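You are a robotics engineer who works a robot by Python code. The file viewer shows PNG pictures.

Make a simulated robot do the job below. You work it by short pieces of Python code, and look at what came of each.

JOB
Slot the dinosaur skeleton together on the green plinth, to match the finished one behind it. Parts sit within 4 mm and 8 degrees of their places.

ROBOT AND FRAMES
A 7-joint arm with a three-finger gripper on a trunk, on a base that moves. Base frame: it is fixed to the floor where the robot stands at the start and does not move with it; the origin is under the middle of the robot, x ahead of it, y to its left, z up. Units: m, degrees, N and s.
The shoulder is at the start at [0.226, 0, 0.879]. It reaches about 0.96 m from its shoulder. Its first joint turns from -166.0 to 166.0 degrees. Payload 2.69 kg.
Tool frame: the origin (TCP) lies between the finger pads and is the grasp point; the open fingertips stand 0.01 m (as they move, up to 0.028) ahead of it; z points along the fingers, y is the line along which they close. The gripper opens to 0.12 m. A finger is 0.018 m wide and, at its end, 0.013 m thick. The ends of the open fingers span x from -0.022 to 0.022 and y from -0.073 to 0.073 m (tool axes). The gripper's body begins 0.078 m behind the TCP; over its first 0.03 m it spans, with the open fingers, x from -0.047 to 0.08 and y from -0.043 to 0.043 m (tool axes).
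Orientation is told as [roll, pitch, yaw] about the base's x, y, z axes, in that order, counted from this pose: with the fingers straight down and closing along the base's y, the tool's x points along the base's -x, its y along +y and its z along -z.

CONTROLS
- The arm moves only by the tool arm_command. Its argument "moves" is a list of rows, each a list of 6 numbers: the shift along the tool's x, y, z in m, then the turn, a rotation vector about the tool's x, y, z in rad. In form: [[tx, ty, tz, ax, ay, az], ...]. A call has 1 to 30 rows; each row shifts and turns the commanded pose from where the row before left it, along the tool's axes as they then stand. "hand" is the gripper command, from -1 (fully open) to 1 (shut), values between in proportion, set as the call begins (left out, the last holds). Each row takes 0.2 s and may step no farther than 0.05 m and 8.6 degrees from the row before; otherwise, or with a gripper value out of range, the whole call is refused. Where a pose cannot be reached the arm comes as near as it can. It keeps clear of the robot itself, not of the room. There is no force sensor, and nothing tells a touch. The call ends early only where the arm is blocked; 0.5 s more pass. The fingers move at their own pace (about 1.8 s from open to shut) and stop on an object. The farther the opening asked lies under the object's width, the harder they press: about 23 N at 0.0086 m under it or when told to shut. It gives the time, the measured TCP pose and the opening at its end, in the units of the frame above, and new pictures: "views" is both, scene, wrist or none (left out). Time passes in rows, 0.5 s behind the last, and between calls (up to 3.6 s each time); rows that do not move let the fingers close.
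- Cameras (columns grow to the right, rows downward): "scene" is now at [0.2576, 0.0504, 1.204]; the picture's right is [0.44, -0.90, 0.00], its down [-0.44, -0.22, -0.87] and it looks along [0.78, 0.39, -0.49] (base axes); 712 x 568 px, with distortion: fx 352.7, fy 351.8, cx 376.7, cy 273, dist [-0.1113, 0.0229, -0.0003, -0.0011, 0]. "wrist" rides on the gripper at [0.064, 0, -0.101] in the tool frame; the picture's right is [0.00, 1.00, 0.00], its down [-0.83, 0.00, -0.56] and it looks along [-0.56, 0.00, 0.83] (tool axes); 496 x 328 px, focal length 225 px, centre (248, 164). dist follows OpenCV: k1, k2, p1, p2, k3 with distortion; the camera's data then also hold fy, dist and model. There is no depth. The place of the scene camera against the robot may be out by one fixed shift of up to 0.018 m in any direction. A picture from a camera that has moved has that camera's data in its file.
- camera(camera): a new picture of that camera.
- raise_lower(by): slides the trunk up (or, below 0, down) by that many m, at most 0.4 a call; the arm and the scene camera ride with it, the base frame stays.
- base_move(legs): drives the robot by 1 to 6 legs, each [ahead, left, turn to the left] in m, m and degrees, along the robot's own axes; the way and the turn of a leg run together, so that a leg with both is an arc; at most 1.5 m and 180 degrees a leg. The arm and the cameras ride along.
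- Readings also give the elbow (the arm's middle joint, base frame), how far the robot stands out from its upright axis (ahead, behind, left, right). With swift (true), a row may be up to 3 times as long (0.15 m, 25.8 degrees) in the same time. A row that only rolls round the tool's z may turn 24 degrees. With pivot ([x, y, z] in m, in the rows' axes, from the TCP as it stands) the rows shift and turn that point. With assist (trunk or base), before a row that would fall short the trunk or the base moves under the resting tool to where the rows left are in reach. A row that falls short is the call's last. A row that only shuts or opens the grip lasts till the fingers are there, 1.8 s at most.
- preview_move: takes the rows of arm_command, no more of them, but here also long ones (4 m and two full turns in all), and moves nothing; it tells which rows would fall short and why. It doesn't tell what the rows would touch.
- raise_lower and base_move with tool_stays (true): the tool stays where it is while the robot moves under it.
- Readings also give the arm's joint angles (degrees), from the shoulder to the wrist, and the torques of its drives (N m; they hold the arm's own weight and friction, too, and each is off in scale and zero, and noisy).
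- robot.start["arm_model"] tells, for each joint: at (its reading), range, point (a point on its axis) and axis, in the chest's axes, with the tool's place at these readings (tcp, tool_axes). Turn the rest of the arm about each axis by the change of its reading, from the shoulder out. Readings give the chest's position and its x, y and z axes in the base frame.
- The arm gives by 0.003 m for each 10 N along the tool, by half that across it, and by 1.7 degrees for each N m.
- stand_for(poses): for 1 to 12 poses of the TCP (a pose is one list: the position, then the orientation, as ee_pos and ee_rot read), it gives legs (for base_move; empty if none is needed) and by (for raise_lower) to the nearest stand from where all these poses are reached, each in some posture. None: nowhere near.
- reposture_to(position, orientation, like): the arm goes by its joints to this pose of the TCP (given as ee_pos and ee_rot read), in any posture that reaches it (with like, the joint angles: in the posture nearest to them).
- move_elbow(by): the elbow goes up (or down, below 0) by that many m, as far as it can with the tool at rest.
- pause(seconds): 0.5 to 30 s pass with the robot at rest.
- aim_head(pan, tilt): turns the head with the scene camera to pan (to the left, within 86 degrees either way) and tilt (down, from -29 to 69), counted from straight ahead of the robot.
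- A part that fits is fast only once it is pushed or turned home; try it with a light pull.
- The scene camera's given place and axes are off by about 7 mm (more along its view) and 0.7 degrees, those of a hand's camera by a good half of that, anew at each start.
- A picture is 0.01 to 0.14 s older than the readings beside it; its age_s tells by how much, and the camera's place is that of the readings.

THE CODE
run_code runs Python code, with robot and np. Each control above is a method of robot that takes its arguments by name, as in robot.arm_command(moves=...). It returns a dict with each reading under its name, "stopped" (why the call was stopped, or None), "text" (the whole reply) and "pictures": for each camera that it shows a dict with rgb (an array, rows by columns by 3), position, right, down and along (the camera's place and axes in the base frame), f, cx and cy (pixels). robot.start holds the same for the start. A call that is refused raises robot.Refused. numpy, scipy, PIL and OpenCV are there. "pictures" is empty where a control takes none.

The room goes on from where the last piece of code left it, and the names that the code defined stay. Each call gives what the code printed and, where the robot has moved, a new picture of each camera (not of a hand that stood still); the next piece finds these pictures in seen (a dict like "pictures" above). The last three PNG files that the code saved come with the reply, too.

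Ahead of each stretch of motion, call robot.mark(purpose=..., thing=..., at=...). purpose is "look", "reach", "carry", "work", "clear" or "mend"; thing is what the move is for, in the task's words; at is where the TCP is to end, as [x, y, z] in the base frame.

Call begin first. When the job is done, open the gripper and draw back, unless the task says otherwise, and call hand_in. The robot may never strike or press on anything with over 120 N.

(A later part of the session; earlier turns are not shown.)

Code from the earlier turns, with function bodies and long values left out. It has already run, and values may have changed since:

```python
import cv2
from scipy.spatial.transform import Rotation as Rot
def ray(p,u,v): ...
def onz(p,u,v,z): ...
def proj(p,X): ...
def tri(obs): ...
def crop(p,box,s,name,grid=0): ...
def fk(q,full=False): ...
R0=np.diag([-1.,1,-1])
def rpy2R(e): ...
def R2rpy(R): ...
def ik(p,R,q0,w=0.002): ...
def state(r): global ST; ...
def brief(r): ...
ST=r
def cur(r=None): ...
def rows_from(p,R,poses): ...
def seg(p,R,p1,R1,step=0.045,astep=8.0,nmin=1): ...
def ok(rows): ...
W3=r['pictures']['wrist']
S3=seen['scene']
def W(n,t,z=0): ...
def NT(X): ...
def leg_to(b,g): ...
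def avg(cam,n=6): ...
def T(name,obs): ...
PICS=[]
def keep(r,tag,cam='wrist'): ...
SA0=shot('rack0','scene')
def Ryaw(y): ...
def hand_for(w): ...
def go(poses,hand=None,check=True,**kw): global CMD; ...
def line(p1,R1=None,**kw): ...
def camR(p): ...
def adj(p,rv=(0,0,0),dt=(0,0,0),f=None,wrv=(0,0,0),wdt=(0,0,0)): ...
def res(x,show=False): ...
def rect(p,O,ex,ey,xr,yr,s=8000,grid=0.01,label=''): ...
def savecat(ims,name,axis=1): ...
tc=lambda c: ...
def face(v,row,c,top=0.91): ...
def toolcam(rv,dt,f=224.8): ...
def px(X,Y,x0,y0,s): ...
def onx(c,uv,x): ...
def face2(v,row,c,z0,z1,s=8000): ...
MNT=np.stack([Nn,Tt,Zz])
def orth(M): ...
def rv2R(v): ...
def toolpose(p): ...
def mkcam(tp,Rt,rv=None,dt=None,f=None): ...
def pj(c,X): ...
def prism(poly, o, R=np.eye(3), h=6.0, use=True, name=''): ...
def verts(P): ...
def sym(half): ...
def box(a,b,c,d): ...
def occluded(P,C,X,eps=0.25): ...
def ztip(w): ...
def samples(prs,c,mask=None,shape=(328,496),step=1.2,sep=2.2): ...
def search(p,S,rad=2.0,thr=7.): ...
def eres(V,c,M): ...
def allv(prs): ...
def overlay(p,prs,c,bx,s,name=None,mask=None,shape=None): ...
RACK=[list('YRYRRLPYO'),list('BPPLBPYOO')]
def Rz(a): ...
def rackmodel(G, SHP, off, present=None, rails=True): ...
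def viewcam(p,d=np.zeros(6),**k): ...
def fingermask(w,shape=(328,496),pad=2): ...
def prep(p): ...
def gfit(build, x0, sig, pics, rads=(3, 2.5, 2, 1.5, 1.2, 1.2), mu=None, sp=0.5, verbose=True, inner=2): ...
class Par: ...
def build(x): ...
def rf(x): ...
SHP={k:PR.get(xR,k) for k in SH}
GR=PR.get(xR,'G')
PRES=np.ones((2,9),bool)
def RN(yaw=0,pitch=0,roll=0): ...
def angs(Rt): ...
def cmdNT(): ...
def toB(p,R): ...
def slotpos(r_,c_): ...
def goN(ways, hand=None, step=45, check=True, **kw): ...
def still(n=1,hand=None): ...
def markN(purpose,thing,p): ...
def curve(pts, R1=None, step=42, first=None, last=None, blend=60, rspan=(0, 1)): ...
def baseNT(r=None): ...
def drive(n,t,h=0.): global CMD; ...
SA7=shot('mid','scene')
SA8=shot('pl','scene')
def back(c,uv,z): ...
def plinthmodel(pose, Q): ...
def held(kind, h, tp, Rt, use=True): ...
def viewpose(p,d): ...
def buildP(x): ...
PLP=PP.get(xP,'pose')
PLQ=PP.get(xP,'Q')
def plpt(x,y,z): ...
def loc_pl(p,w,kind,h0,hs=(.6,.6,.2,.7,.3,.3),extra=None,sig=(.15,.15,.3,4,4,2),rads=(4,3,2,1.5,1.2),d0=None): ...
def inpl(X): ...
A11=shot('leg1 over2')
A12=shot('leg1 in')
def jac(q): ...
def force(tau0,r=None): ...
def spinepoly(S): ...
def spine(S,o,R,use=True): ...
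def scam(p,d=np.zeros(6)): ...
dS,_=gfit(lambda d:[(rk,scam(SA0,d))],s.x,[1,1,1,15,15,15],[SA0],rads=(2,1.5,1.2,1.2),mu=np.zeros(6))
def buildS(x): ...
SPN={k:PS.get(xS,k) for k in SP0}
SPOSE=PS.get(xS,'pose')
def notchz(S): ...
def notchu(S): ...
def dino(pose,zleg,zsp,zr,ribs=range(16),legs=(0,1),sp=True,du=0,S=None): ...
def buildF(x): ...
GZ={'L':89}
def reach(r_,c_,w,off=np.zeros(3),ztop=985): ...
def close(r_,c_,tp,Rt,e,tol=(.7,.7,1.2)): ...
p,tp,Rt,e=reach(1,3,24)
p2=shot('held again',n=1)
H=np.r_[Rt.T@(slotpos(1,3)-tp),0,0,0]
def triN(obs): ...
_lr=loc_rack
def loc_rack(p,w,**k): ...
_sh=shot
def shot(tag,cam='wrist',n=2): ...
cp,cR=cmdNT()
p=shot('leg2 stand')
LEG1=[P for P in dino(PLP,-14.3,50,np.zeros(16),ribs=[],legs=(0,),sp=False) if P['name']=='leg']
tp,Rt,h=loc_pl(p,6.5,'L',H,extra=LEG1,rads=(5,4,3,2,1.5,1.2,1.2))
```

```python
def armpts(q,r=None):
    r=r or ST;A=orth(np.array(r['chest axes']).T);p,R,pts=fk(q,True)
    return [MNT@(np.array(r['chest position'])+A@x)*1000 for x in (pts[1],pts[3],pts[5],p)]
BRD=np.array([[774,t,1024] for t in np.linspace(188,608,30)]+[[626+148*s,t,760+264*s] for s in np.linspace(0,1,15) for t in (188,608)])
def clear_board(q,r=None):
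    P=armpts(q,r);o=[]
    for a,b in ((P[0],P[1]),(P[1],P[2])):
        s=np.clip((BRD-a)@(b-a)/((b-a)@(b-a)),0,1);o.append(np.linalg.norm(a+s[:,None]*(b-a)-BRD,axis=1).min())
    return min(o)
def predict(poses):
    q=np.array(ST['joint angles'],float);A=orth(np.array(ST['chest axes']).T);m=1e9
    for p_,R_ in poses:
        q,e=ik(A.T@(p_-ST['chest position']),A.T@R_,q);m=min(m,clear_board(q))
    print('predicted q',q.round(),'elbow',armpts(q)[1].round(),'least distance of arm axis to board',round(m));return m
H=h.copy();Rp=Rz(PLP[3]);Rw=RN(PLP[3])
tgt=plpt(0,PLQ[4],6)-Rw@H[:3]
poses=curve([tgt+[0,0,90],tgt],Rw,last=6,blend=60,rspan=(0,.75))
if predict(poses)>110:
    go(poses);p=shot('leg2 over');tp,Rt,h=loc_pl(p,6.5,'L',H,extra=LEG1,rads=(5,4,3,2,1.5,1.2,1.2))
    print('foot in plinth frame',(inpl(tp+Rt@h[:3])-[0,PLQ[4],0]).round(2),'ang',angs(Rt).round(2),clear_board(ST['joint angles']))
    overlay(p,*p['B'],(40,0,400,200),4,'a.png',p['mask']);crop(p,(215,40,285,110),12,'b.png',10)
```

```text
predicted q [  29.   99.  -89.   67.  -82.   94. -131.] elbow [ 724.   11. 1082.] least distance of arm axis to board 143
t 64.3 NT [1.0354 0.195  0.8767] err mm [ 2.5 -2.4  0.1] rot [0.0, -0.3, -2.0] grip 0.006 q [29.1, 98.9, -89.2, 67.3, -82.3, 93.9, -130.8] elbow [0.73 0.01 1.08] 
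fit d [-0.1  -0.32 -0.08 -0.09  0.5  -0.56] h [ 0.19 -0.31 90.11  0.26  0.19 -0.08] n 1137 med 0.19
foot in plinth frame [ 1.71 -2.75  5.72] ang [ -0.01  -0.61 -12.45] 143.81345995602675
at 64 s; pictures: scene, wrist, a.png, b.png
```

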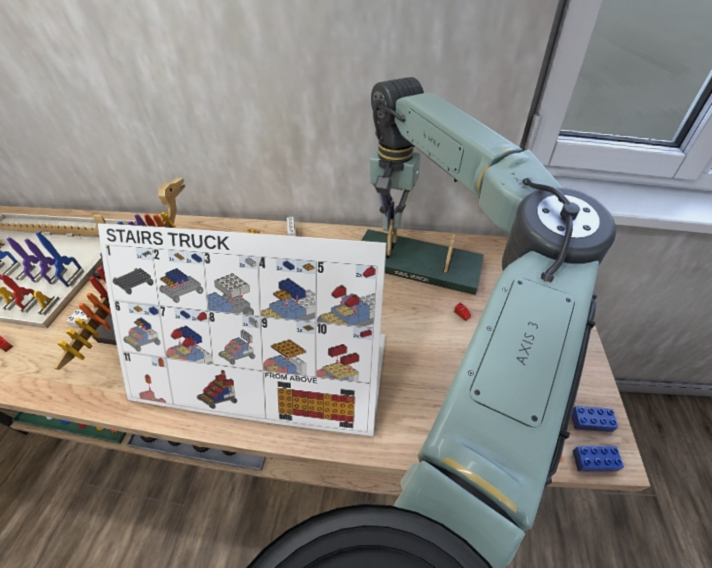

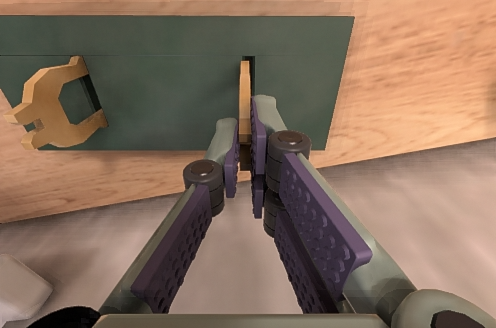

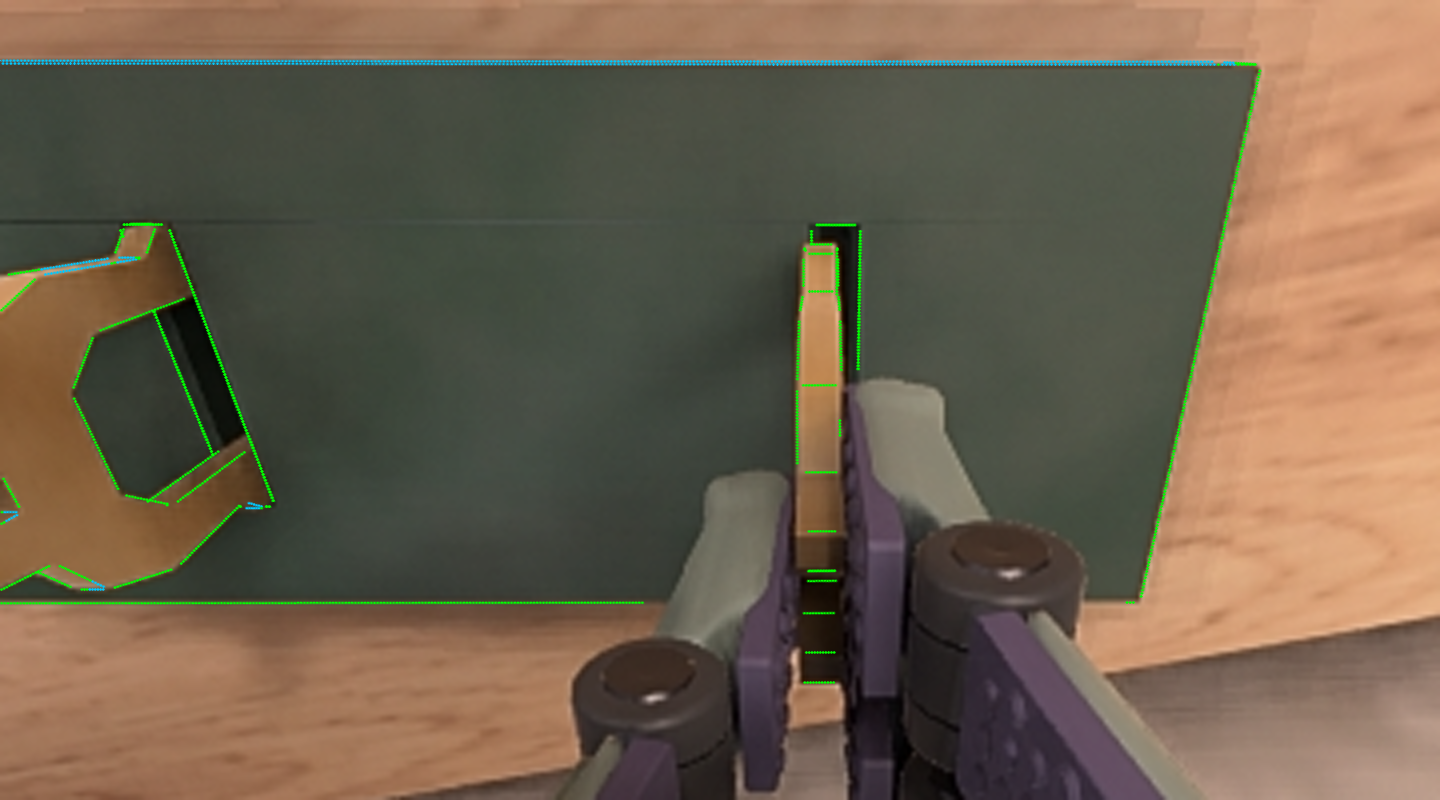

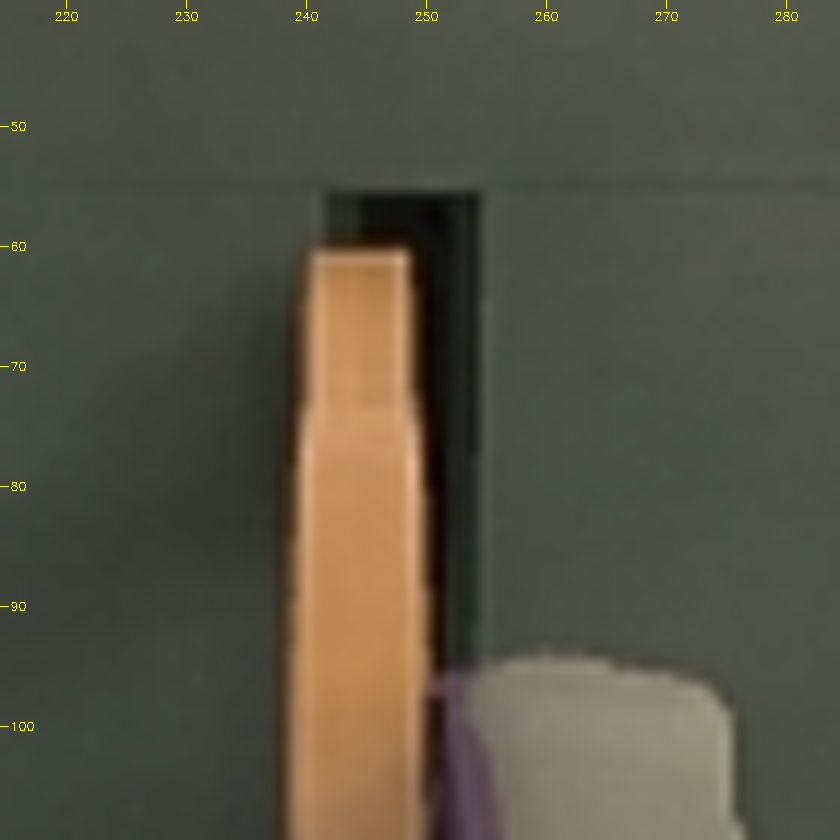

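```python
RAD=(5,4,3,2,1.5,1.2,1.2)
def footerr(tag,y):
    global tp,Rt,h,p
    p=shot(tag);tp,Rt,h=loc_pl(p,6.5,'L',H,extra=LEG1,rads=RAD);e=inpl(tp+Rt@h[:3])-[0,y,0];print('foot',e.round(2),'ang',angs(Rt).round(2));return e
H=h.copy();e=inpl(tp+Rt@h[:3])-[0,PLQ[4],0]
cp,cR=cmdNT();go([toB(cp-Rp@(e-[.15,.1,2.2]),cR)])
e=footerr('leg2 over2',PLQ[4]);tau0=ST['joint torques'];crop(p,(215,40,285,110),10,'a.png',10)
if abs(e[0]-.15)<.8 and abs(e[1])<1.2:
    markN("work","second leg piece into the plinth's left slot",plpt(0,PLQ[4],76))
    cp,cR=cmdNT();c0_=cp-Rp@[e[0]-.15,e[1]-.1,0]
    go([toB(c0_-[0,0,z],cR) for z in (1,e[2]+1.5,e[2]+5)])
    e=footerr('leg2 in',PLQ[4]);F=force(tau0);print(F)
    if e[2]<-3 and abs(F[2])<4:
        cp,cR=cmdNT();D=e[2]+14.5+4.5
        go([toB(cp-[0,0,z],cR) for z in (D*.35,D*.65,D*.85,D)])
        e=footerr('leg2 push',PLQ[4]);print(force(tau0))
    crop(p,(215,40,285,110),10,'b.png',10)
```

```text
t 64.9 NT [1.0347 0.199  0.8736] err mm [ 2.6 -1.5  0.6] rot [0.0, -0.4, -2.0] grip 0.006 q [29.1, 98.6, -89.4, 67.9, -82.4, 93.6, -130.3] elbow [0.73 0.01 1.08] 
fit d [-0.28 -0.37  0.11  1.34  1.62 -1.64] h [ 0.24 -0.2  90.1   0.16  0.53 -0.09] n 1058 med 0.22
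foot [-0.76  0.59  1.68] ang [ -0.24  -0.63 -12.24]
at 65 s; pictures: scene, wrist, a.png
```

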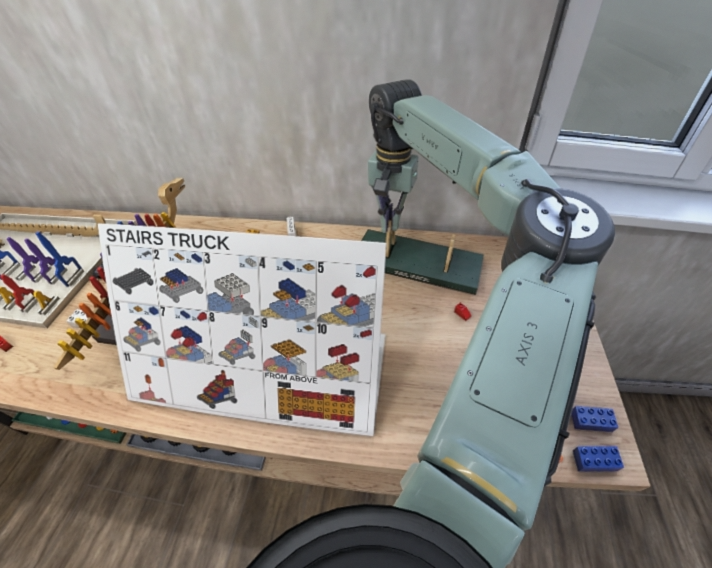

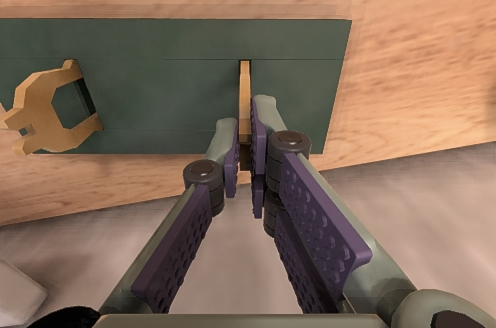

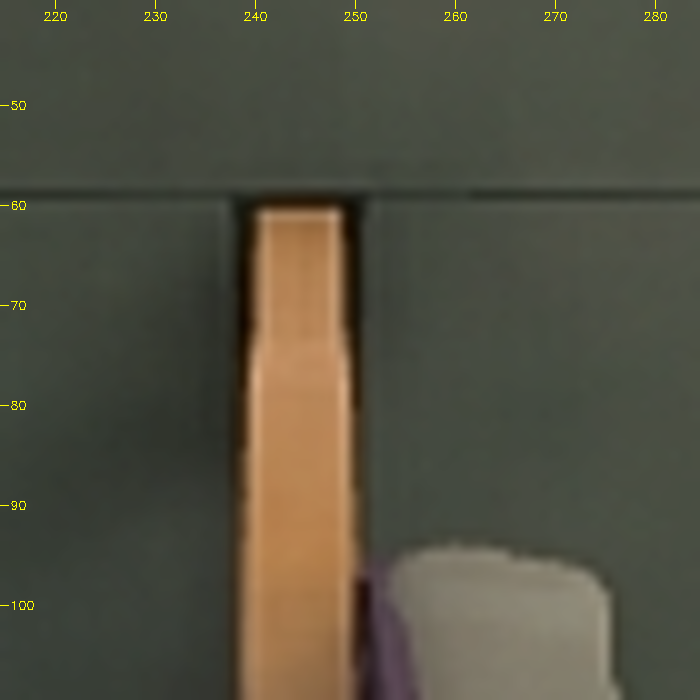

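```python
LEG1=[dict(P,use=False) for P in LEG1]
for q in (PICS[-2],PICS[-1],A11,A12):
    tp_,Rt_,h_=loc_pl(q,6.5,'L',H if q not in [] and q['tag'].startswith('leg2') else np.array([.6,-.7,89.06,.46,.4,.1]),extra=LEG1 if q['tag'].startswith('leg2') else None,rads=RAD)
    print(q['tag'],(inpl(tp_+Rt_@h_[:3])-[0,PLQ[4 if q['tag'].startswith('leg2') else 3],0]).round(2),angs(Rt_).round(2), 'near corner', (inpl(tp_+Rt_@(h_[:3]+rv2R(h_[3:])@[28.6,0,0]))).round(2))
overlay(p,*p['B'],(40,0,400,200),4,'a.png',p['mask']);
```

```text
fit d [-0.01 -0.05  0.03  0.49  0.29 -0.49] h [ 0.28 -0.4  90.09  0.33  0.31 -0.05] n 728 med 0.12
leg2 over [ 1.78 -2.86  5.81] [  0.03  -0.33 -12.34] near corner [-26.82  62.28   5.8 ]
fit d [ 0.02 -0.1   0.06  2.53  0.7  -1.42] h [ 0.04 -0.17 90.1   0.12  0.46 -0.05] n 624 med 0.13
leg2 over2 [0.29 0.34 1.88] [ -0.    -0.31 -12.29] near corner [-28.31  65.45   1.96]
fit d [ 0.2   0.05  0.21  1.31 -1.2   0.26] h [ 0.65 -0.61 89.07  0.38  0.52  0.1 ] n 1351 med 0.14
leg1 over2 [ 0.65 -0.26  2.65] [  0.1    0.47 -12.32] near corner [-27.95 -67.39   3.14]
fit d [ 0.16  0.22 -0.11  1.13 -0.01 -0.81] h [ 0.56 -1.07 89.07  0.85  0.51  0.08] n 1347 med 0.13
leg1 in [ 0.36  0.32 -4.18] [ -0.04   0.51 -12.47] near corner [-28.24 -66.75  -3.67]
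at 65 s; pictures: a.png
```

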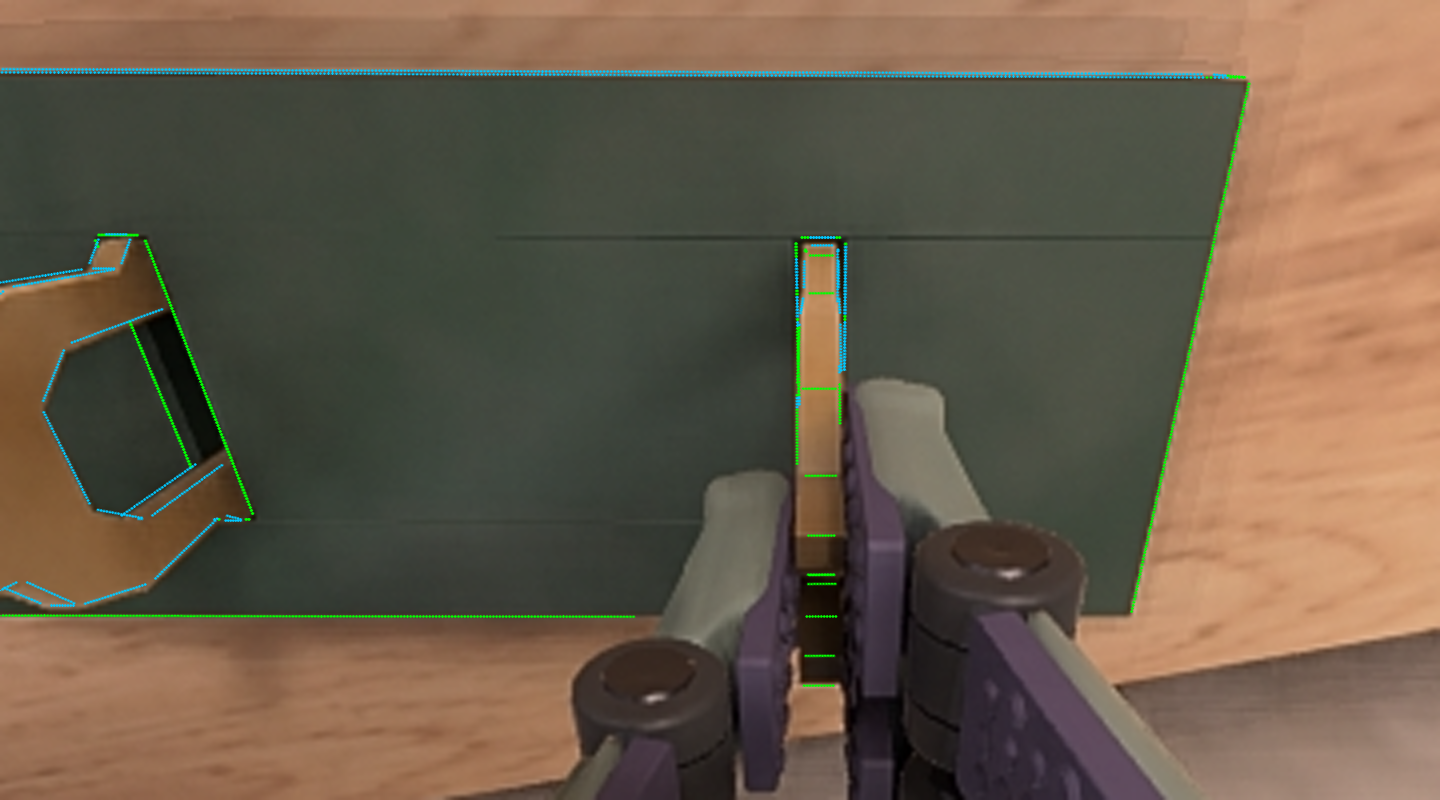

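```python
markN("work","second leg piece into the plinth's left slot",plpt(0,PLQ[4],76))
cp,cR=cmdNT();c0_=cp-Rp@[0,.3,0]
go([toB(c0_-[0,0,z],cR) for z in (2,4.5,7.5)])
e=footerr('leg2 in',PLQ[4]);F=force(tau0);print(F)
if e[2]<-3 and abs(F[2])<4:
    cp,cR=cmdNT();D=e[2]+14.5+5
    go([toB(cp-[0,0,z],cR) for z in (D*.35,D*.65,D*.85,D)])
    e=footerr('leg2 push',PLQ[4]);print(force(tau0))
crop(p,(215,40,285,110),10,'b.png',10)
```

```text
t 65.6 NT [1.0332 0.1987 0.8687] err mm [ 1.2 -1.4  3.2] rot [0.0, -0.3, -2.0] grip 0.006 q [29.0, 98.2, -89.6, 67.9, -82.6, 93.3, -130.2] elbow [0.73 0.01 1.08] 
fit d [-0.16 -0.08 -0.07  0.05 -1.25 -1.42] h [ 0.2  -0.59 90.1   0.5   0.38 -0.07] n 654 med 0.12
foot [-0.38  0.69 -2.03] ang [ -0.04  -0.31 -12.44]
[-0.4 -1.5  7.1]
at 66 s; pictures: scene, wrist, b.png
```

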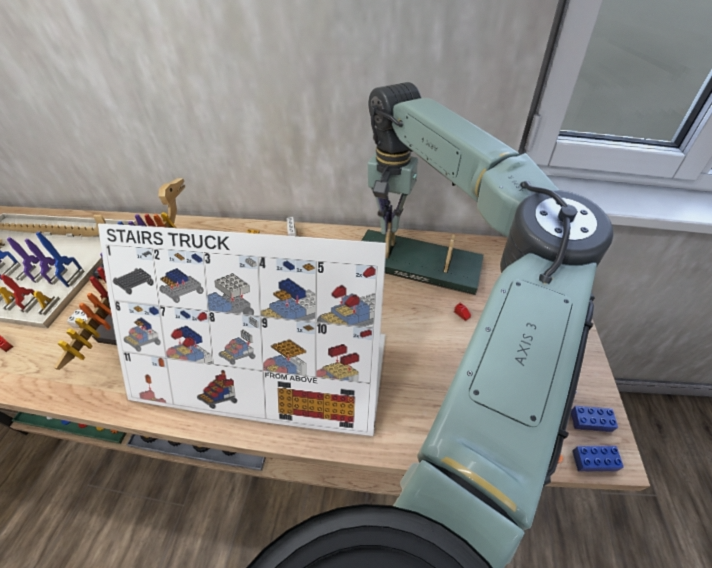

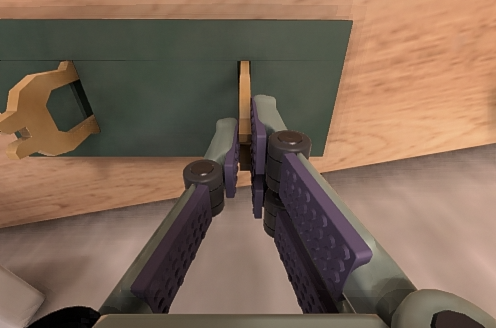

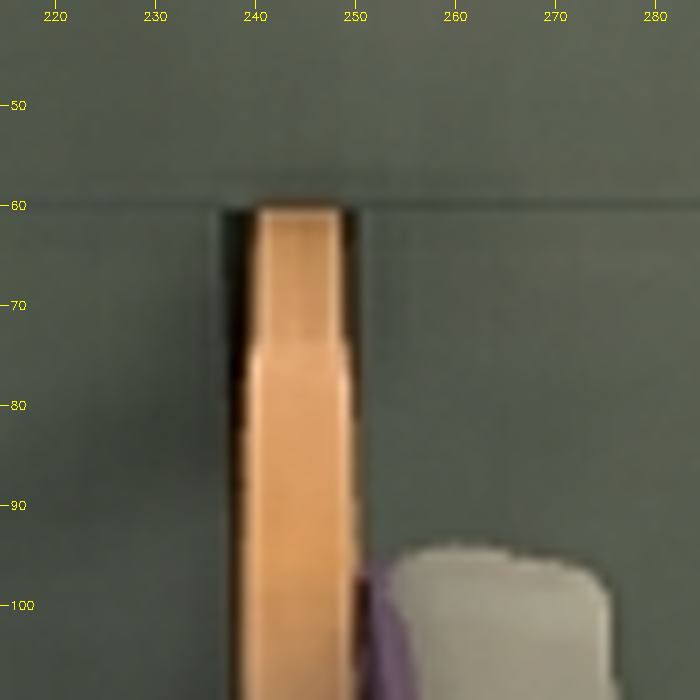

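```python
cp,cR=cmdNT();c0_=cp+Rp@[.4,-1.0,0]
go([toB(c0_+[0,0,1.5],cR),toB(c0_-[0,0,1],cR)])
e=footerr('leg2 in',PLQ[4]);F=force(tau0);print(F)
if e[2]<-4 and abs(F[2])<4:
    cp,cR=cmdNT();D=e[2]+14.5+5
    go([toB(cp-[0,0,z],cR) for z in (D*.35,D*.65,D*.85,D)])
    e=footerr('leg2 push',PLQ[4]);print(force(tau0))
crop(p,(215,40,285,110),10,'b.png',10)
```

```text
t 66.3 NT [1.032  0.1982 0.8645] err mm [-0.2 -0.9 -0. ] rot [0.3, -0.3, -1.9] grip 0.006 q [29.5, 97.9, -89.7, 68.6, -82.8, 92.7, -130.1] elbow [0.72 0.01 1.08] 
fit d [ 0.07 -0.05  0.1   0.31 -0.34 -1.68] h [ 0.1  -0.35 90.11  0.29  0.23 -0.05] n 648 med 0.11
foot [ 0.01 -0.13 -6.37] ang [  0.27  -0.43 -12.23]
[1.5 0.8 1.2]
t 67.3 NT [1.0334 0.198  0.8566] err mm [ 1.2 -1.1  5.2] rot [0.2, -0.2, -1.9] grip 0.006 q [29.4, 97.3, -90.2, 68.5, -83.2, 92.2, -130.1] elbow [0.73 0.01 1.07] 
fit d [ 0.06 -0.04  0.14  0.24 -0.4  -0.62] h [-0.08  0.22 90.09 -0.23  0.43 -0.  ] n 656 med 0.08
foot [  0.1  -0.  -14.4] ang [  0.23  -0.33 -12.25]
[-0.2 -0.6 10.5]
at 67 s; pictures: scene, wrist, b.png
```

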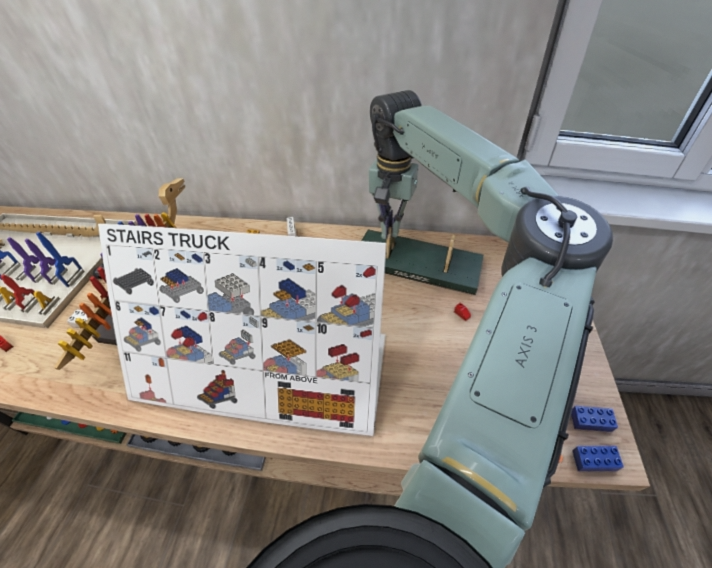

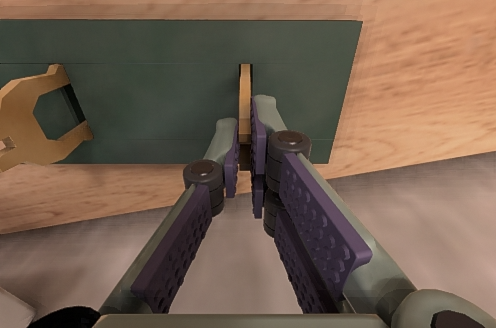

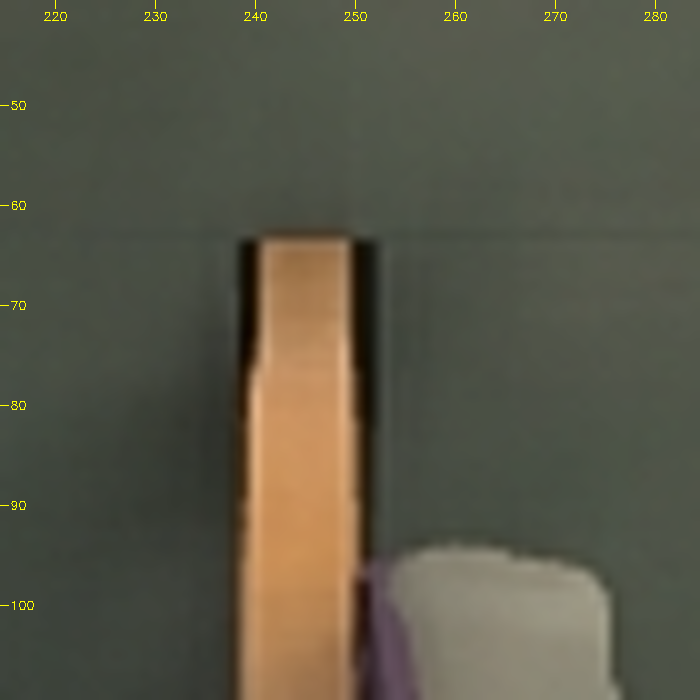

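```python
markN("clear","second leg piece in the plinth",[940,190,1050])
cp,cR=cmdNT();go([toB(cp+[0,0,5],cR)])
cp,cR=cmdNT();go([toB(cp,cR)]+curve([cp+[0,0,90],[930,195,1050]],RN(-45),first=10,rspan=(.2,1)),hand=hand_for(0.024))
A17=shot('legs done')
markN("reach","spine in the tray",[1025,1105,801])
r=drive(190,940);A18=shot('rack spine');tp,Rt=loc_rack(A18,24)
# wall: compare the wall's texture between two pictures for a range of distances
def wallscore(pa,pb,tr,zr,ns):
    out=[]
    for n in ns:
        t_,z_=np.meshgrid(np.arange(*tr,2.),np.arange(*zr,2.));G=np.stack([np.full_like(t_,n),t_,z_],-1);I=[];m=True
        for p_,c in (pa,pb):
            uv=pj(c,G).astype(np.float32);g=cv2.remap(cv2.cvtColor(p_['rgb'],cv2.COLOR_RGB2GRAY).astype(np.float32),uv[...,0],uv[...,1],cv2.INTER_LINEAR)
            I.append(cv2.GaussianBlur(g,(0,0),1.5)-cv2.GaussianBlur(g,(0,0),6))
        a,b=[i[12:-12,12:-12].ravel() for i in I];out.append(np.corrcoef(a,b)[0,1])
    return np.array(out)
ns=np.arange(1110,1200,5);sc=wallscore((SA0,scam(SA0,dS)),(SA7,scam(SA7,dS)),(950,1300),(880,1100),ns);print(dict(zip(ns.tolist(),sc.round(2).tolist())))
crop(A17,(0,0,496,328),2.5,'a.png',20)
```

```text
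t 67.9 NT [1.0334 0.1981 0.8567] err mm [ 1.2 -1.   0.3] rot [0.1, -0.2, -2.0] grip 0.006 q [29.4, 97.4, -90.2, 68.6, -83.2, 92.3, -130.0] elbow [0.73 0.01 1.07] 
t 70.4 NT [0.9305 0.195  1.0512] err mm [ 0.5 -0.   1.2] rot [0.1, -0.5, -34.7] grip 0.0242 q [40.1, 114.4, -77.4, 82.4, -67.2, 104.5, -88.7] elbow [ 0.66 -0.03  1.18] 
t 76.8 base [199.5 955.9  -1.5] tool [ 955.4  987.3 1050.3] vs [ 954.6  985.4 1050. ] ang [ -0.1  -0.3 -45. ] [  0.     0.   -44.57] grip 0.0242 
rack fit d [ 0.04  0.05 -0.1   2.13 -1.02  0.76] n 473 med 0.14
{1110: -0.08, 1115: -0.12, 1120: -0.18, 1125: -0.24, 1130: -0.29, 1135: -0.29, 1140: -0.17, 1145: 0.09, 1150: 0.46, 1155: 0.81, 1160: 0.98, 1165: 0.86, 1170: 0.55, 1175: 0.18, 1180: -0.09, 1185: -0.22, 1190: -0.25, 1195: -0.22}
at 77 s; pictures: scene, wrist, a.png
```

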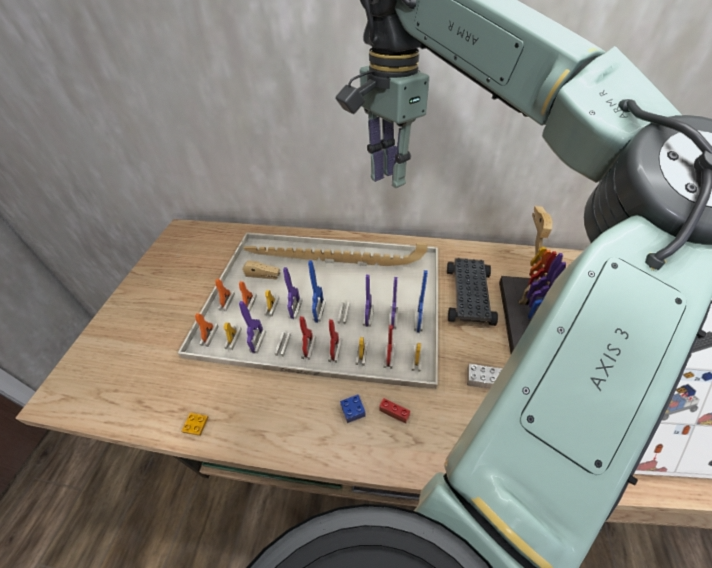

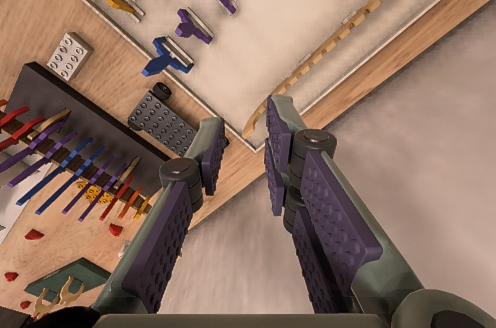

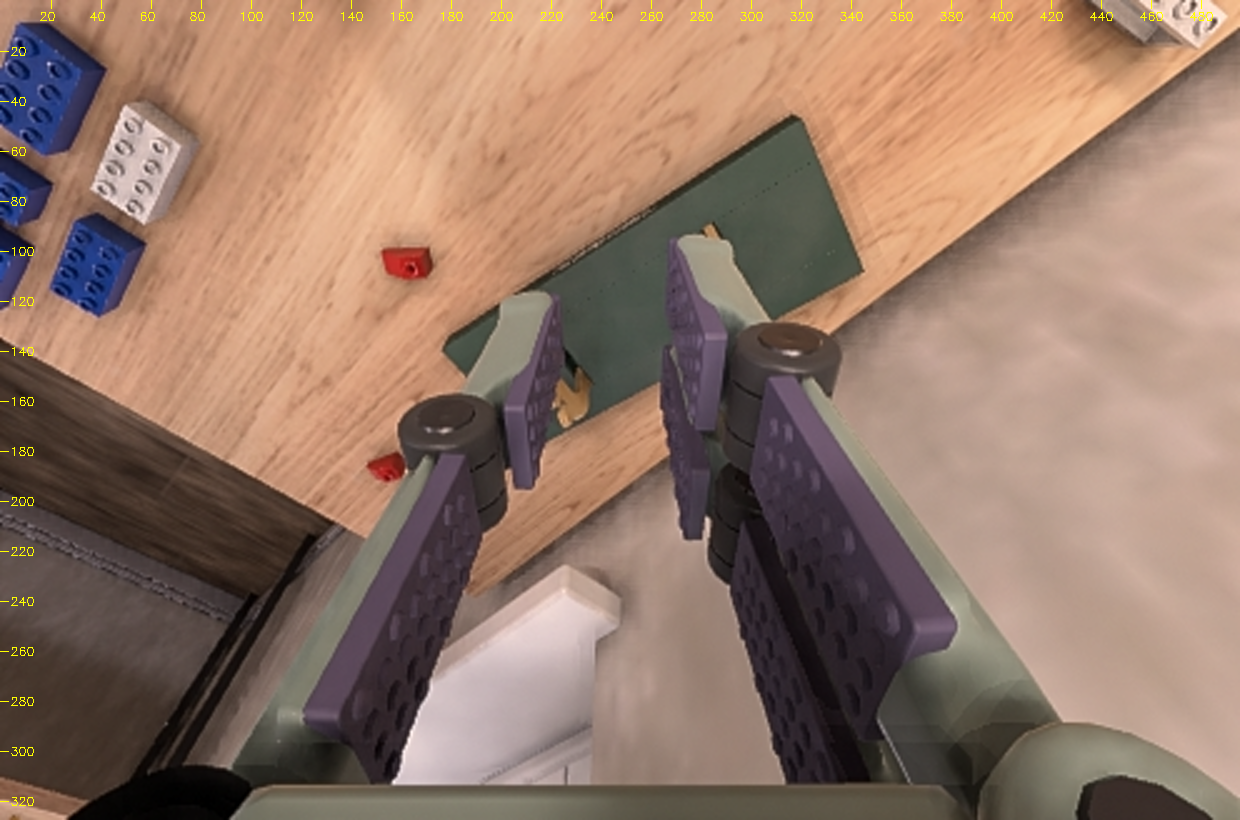

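```python
SO=SPOSE[:3].copy();SR=Rz(SPOSE[3])
HOLD=[prism(box(u-10,u+10,0,8.2),SO+SR@[0,sg*5.7,0],SR,4.3,name='holder',use=False) for u in (35.5,-40.5) for sg in (-1,1)]
SPX=[spine(SPN,SO,SR)]+HOLD
g=SO+SR@[-22,0,40.5]
poses=curve([g+[0,0,130],g],RN(SPOSE[3]),last=7,blend=60,rspan=(0,.7))
print(len(poses));go(poses)
p=shot('spine pre');tp,Rt=loc_rack(p,24,extra=SPX);e=Rt.T@(SO-tp);print('spine origin in tool',e.round(2),angs(Rt).round(2))
overlay(p,rackmodel(GR,SHP,np.zeros((2,9,3)),PRES)+SPX,viewcam(p,p['d']),(0,0,496,328),3,'a.png',p['mask']);
```

```text
10
t 79.1 NT [1.025  1.1031 0.8016] err mm [-0.2 -2.4 -0. ] rot [0.0, -0.4, -79.4] grip 0.0242 q [20.2, 98.6, -100.0, 73.7, -79.2, 83.4, -39.5] elbow [0.77 0.85 1.07] 
rack fit d [-0.09 -0.29  0.1   0.67  0.67 -1.97] n 2014 med 0.2
spine origin in tool [-19.4   -1.09  39.14] [  0.26  -0.58 -89.57]
at 79 s; pictures: scene, wrist, a.png
```

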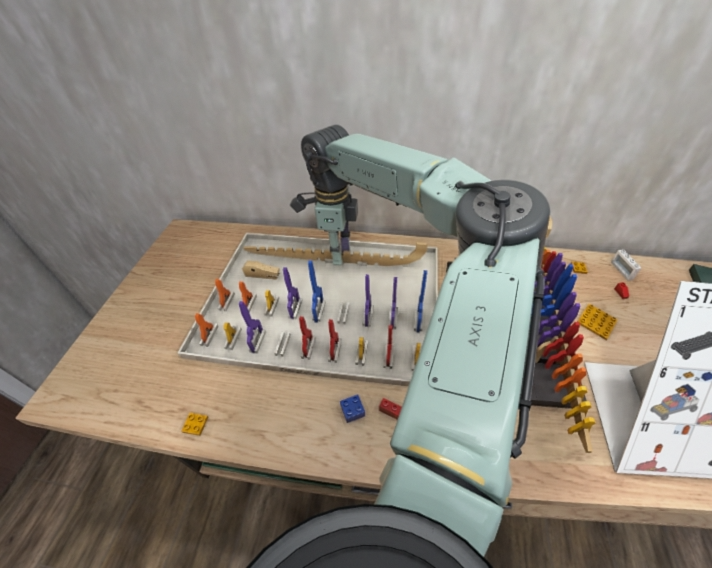

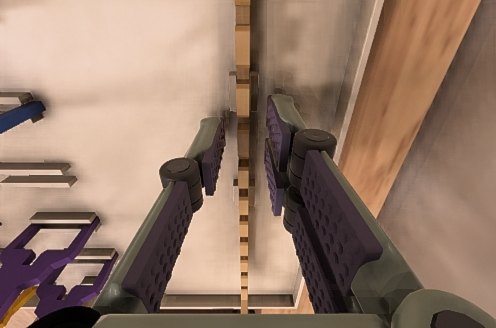

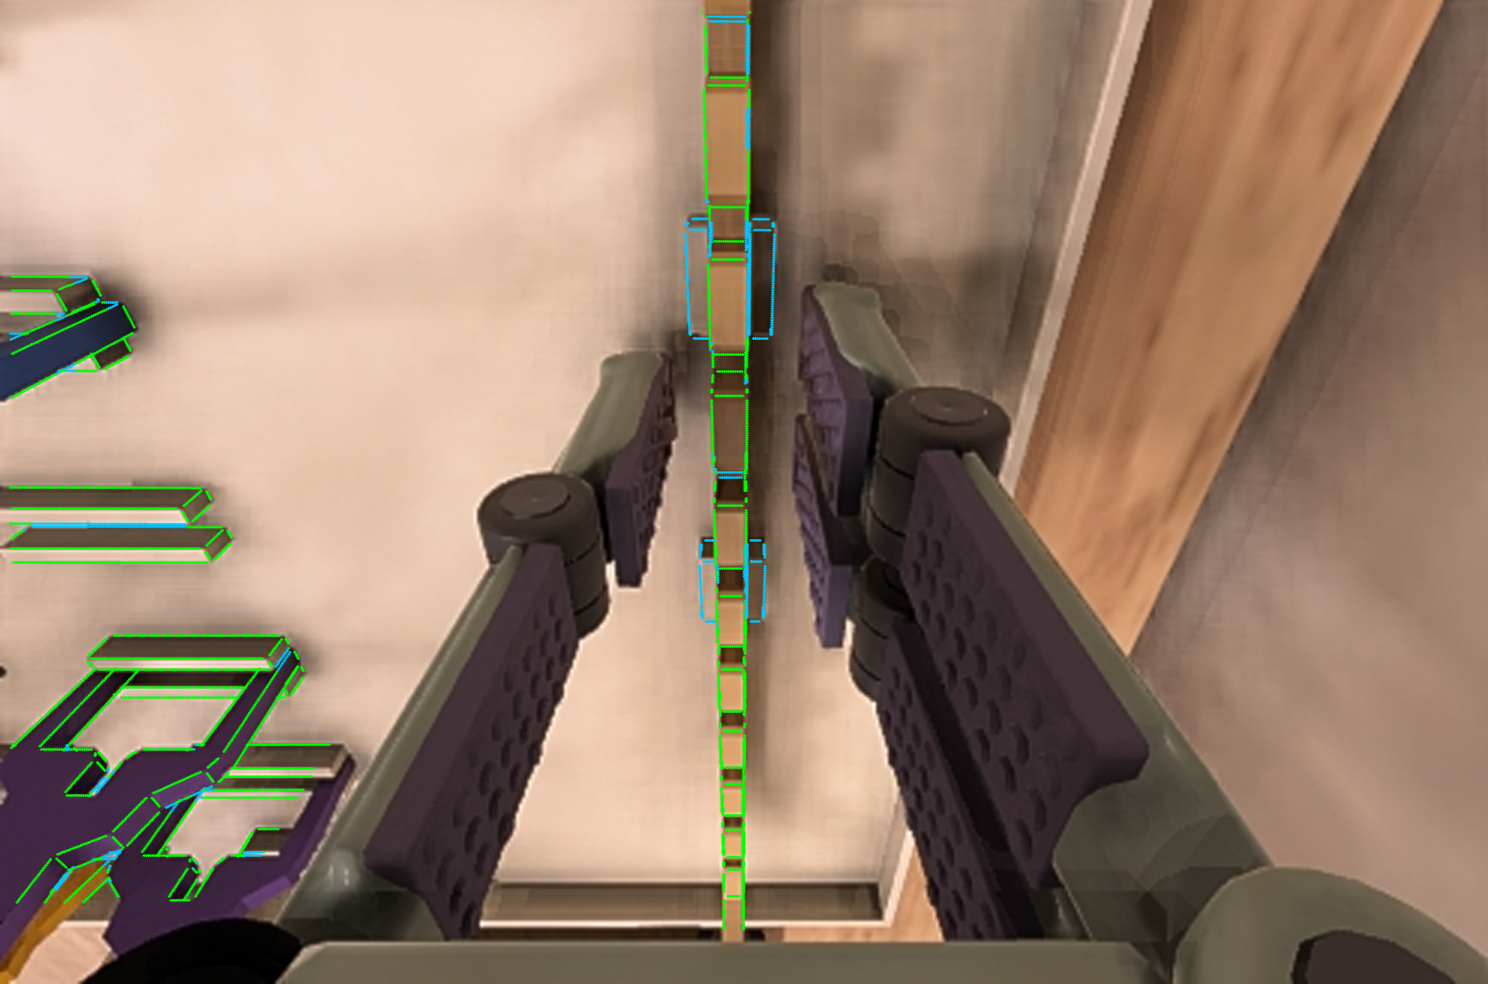

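```python
cp,cR=cmdNT();go([toB(cp+Rt@[0,-1.0,-.5],cR)]*2,hand=1.0)
p=shot('spine held');tp,Rt=loc_rack(p,6.5,extra=SPX)
HS=np.r_[Rt.T@(SO-tp),np.degrees(Rot.from_matrix(Rt.T@SR@R0.T).as_rotvec())];print(HS.round(2),ST['joint torques'])
SPH=p
if 0.004<ST['grip_width']<0.008:
    markN("carry","spine to the legs on the plinth",plpt(0,21,90))
    cp,cR=cmdNT();go(curve([cp+[0,0,150],[960,1010,1060]],first=6,blend=80))
    SPU=shot('spine up')
    savecat([crop(q,(200,0,290,320),3.5,'a.png') for q in (SPH,SPU)],'a.png')
```

```text
t 79.7 NT [1.0258 1.103  0.8013] err mm [ 1.6 -2.5 -0.8] rot [0.0, -0.4, -79.4] grip 0.0058 q [20.2, 98.7, -99.9, 73.7, -79.1, 83.5, -39.4] elbow [0.77 0.85 1.07] 
rack fit d [-0.14 -0.42  0.19 -1.06  0.26 -1.86] n 1948 med 0.24
[-18.96   0.07  39.61   0.46   0.73   0.29] [1.6, 23.47, 8.79, -1.56, -0.43, -0.21, -0.04]
t 82.0 NT [0.9611 1.0128 1.0598] err mm [ 1.1  2.8 -0.2] rot [0.0, -0.5, -79.3] grip 0.0058 q [36.3, 118.3, -81.4, 78.7, -63.6, 103.2, -44.0] elbow [0.7  0.79 1.2 ]
at 82 s; pictures: scene, wrist, a.png
```

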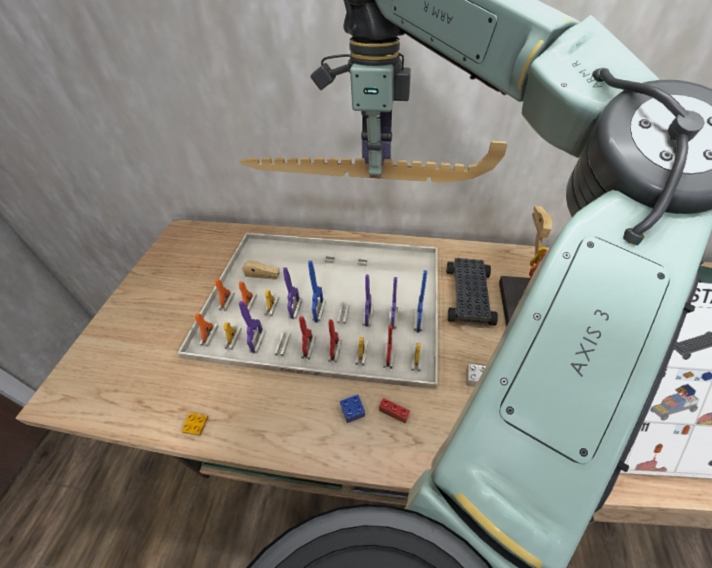

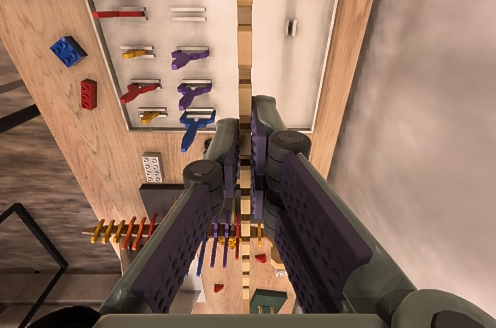

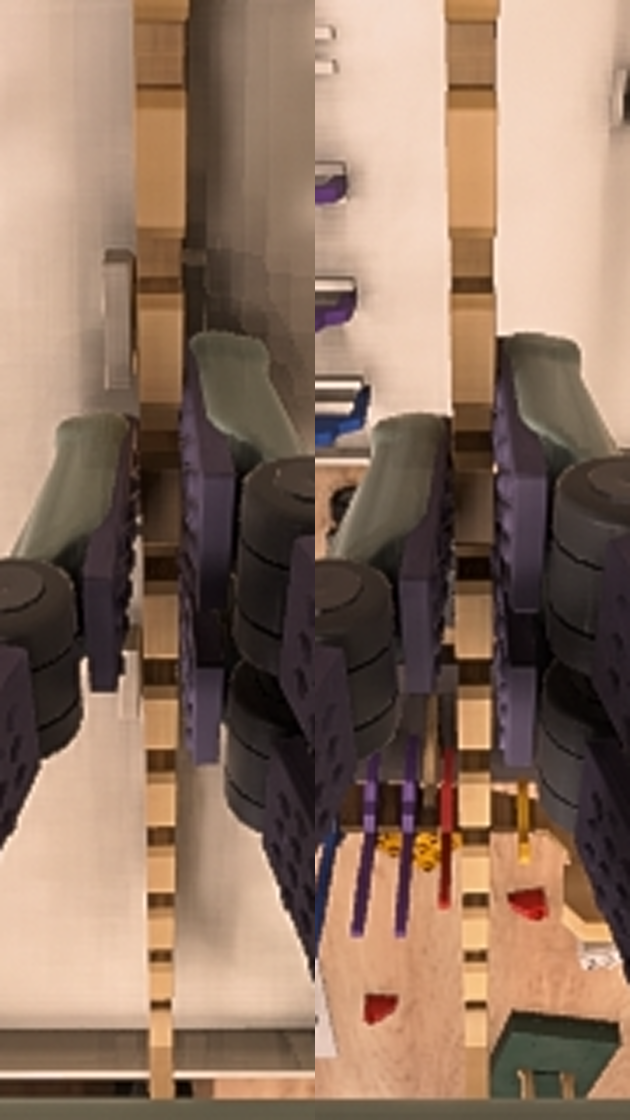

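```python
SPS1=shot('spine side','scene')
r=drive(190,140);SP1=shot('spine stand');SP1s=shot('spine stand','scene')
ZSP=50.0;YM=(PLQ[3]+PLQ[4])/2
Rw=RN(PLP[3]-90);tgt=plpt(0,YM,71.7+20)-Rw@HS[:3]
poses=curve([tgt+[0,0,55],tgt],Rw,last=7,blend=50,rspan=(0,.75))
if predict(poses)>110:
    go(poses);SP2=shot('spine over');SP2s=shot('spine over','scene')
    crop(SP2,(100,0,400,328),4,'a.png',10);crop(SP2s,(330,170,540,320),6,'b.png',10)
```

```text
t 88.6 base [210.2 144.6   2.1] tool [ 963.4  250.9 1060.7] vs [ 962.6  250.7 1060. ] ang [ -0.1  -0.5 -86. ] [  0.     0.   -85.86] grip 0.0058 
predicted q [ 43. 107. -92.  79. -73.  91. -39.] elbow [ 720.  -45. 1129.] least distance of arm axis to board 201
t 90.4 NT [1.0239 0.1513 0.9123] err mm [0.9 0.  0.6] rot [0.3, -0.6, -91.9] grip 0.0058 q [42.9, 106.9, -92.0, 78.9, -73.7, 91.6, -39.2] elbow [ 0.72 -0.04  1.13]
at 90 s; pictures: scene, wrist, a.png, b.png
```

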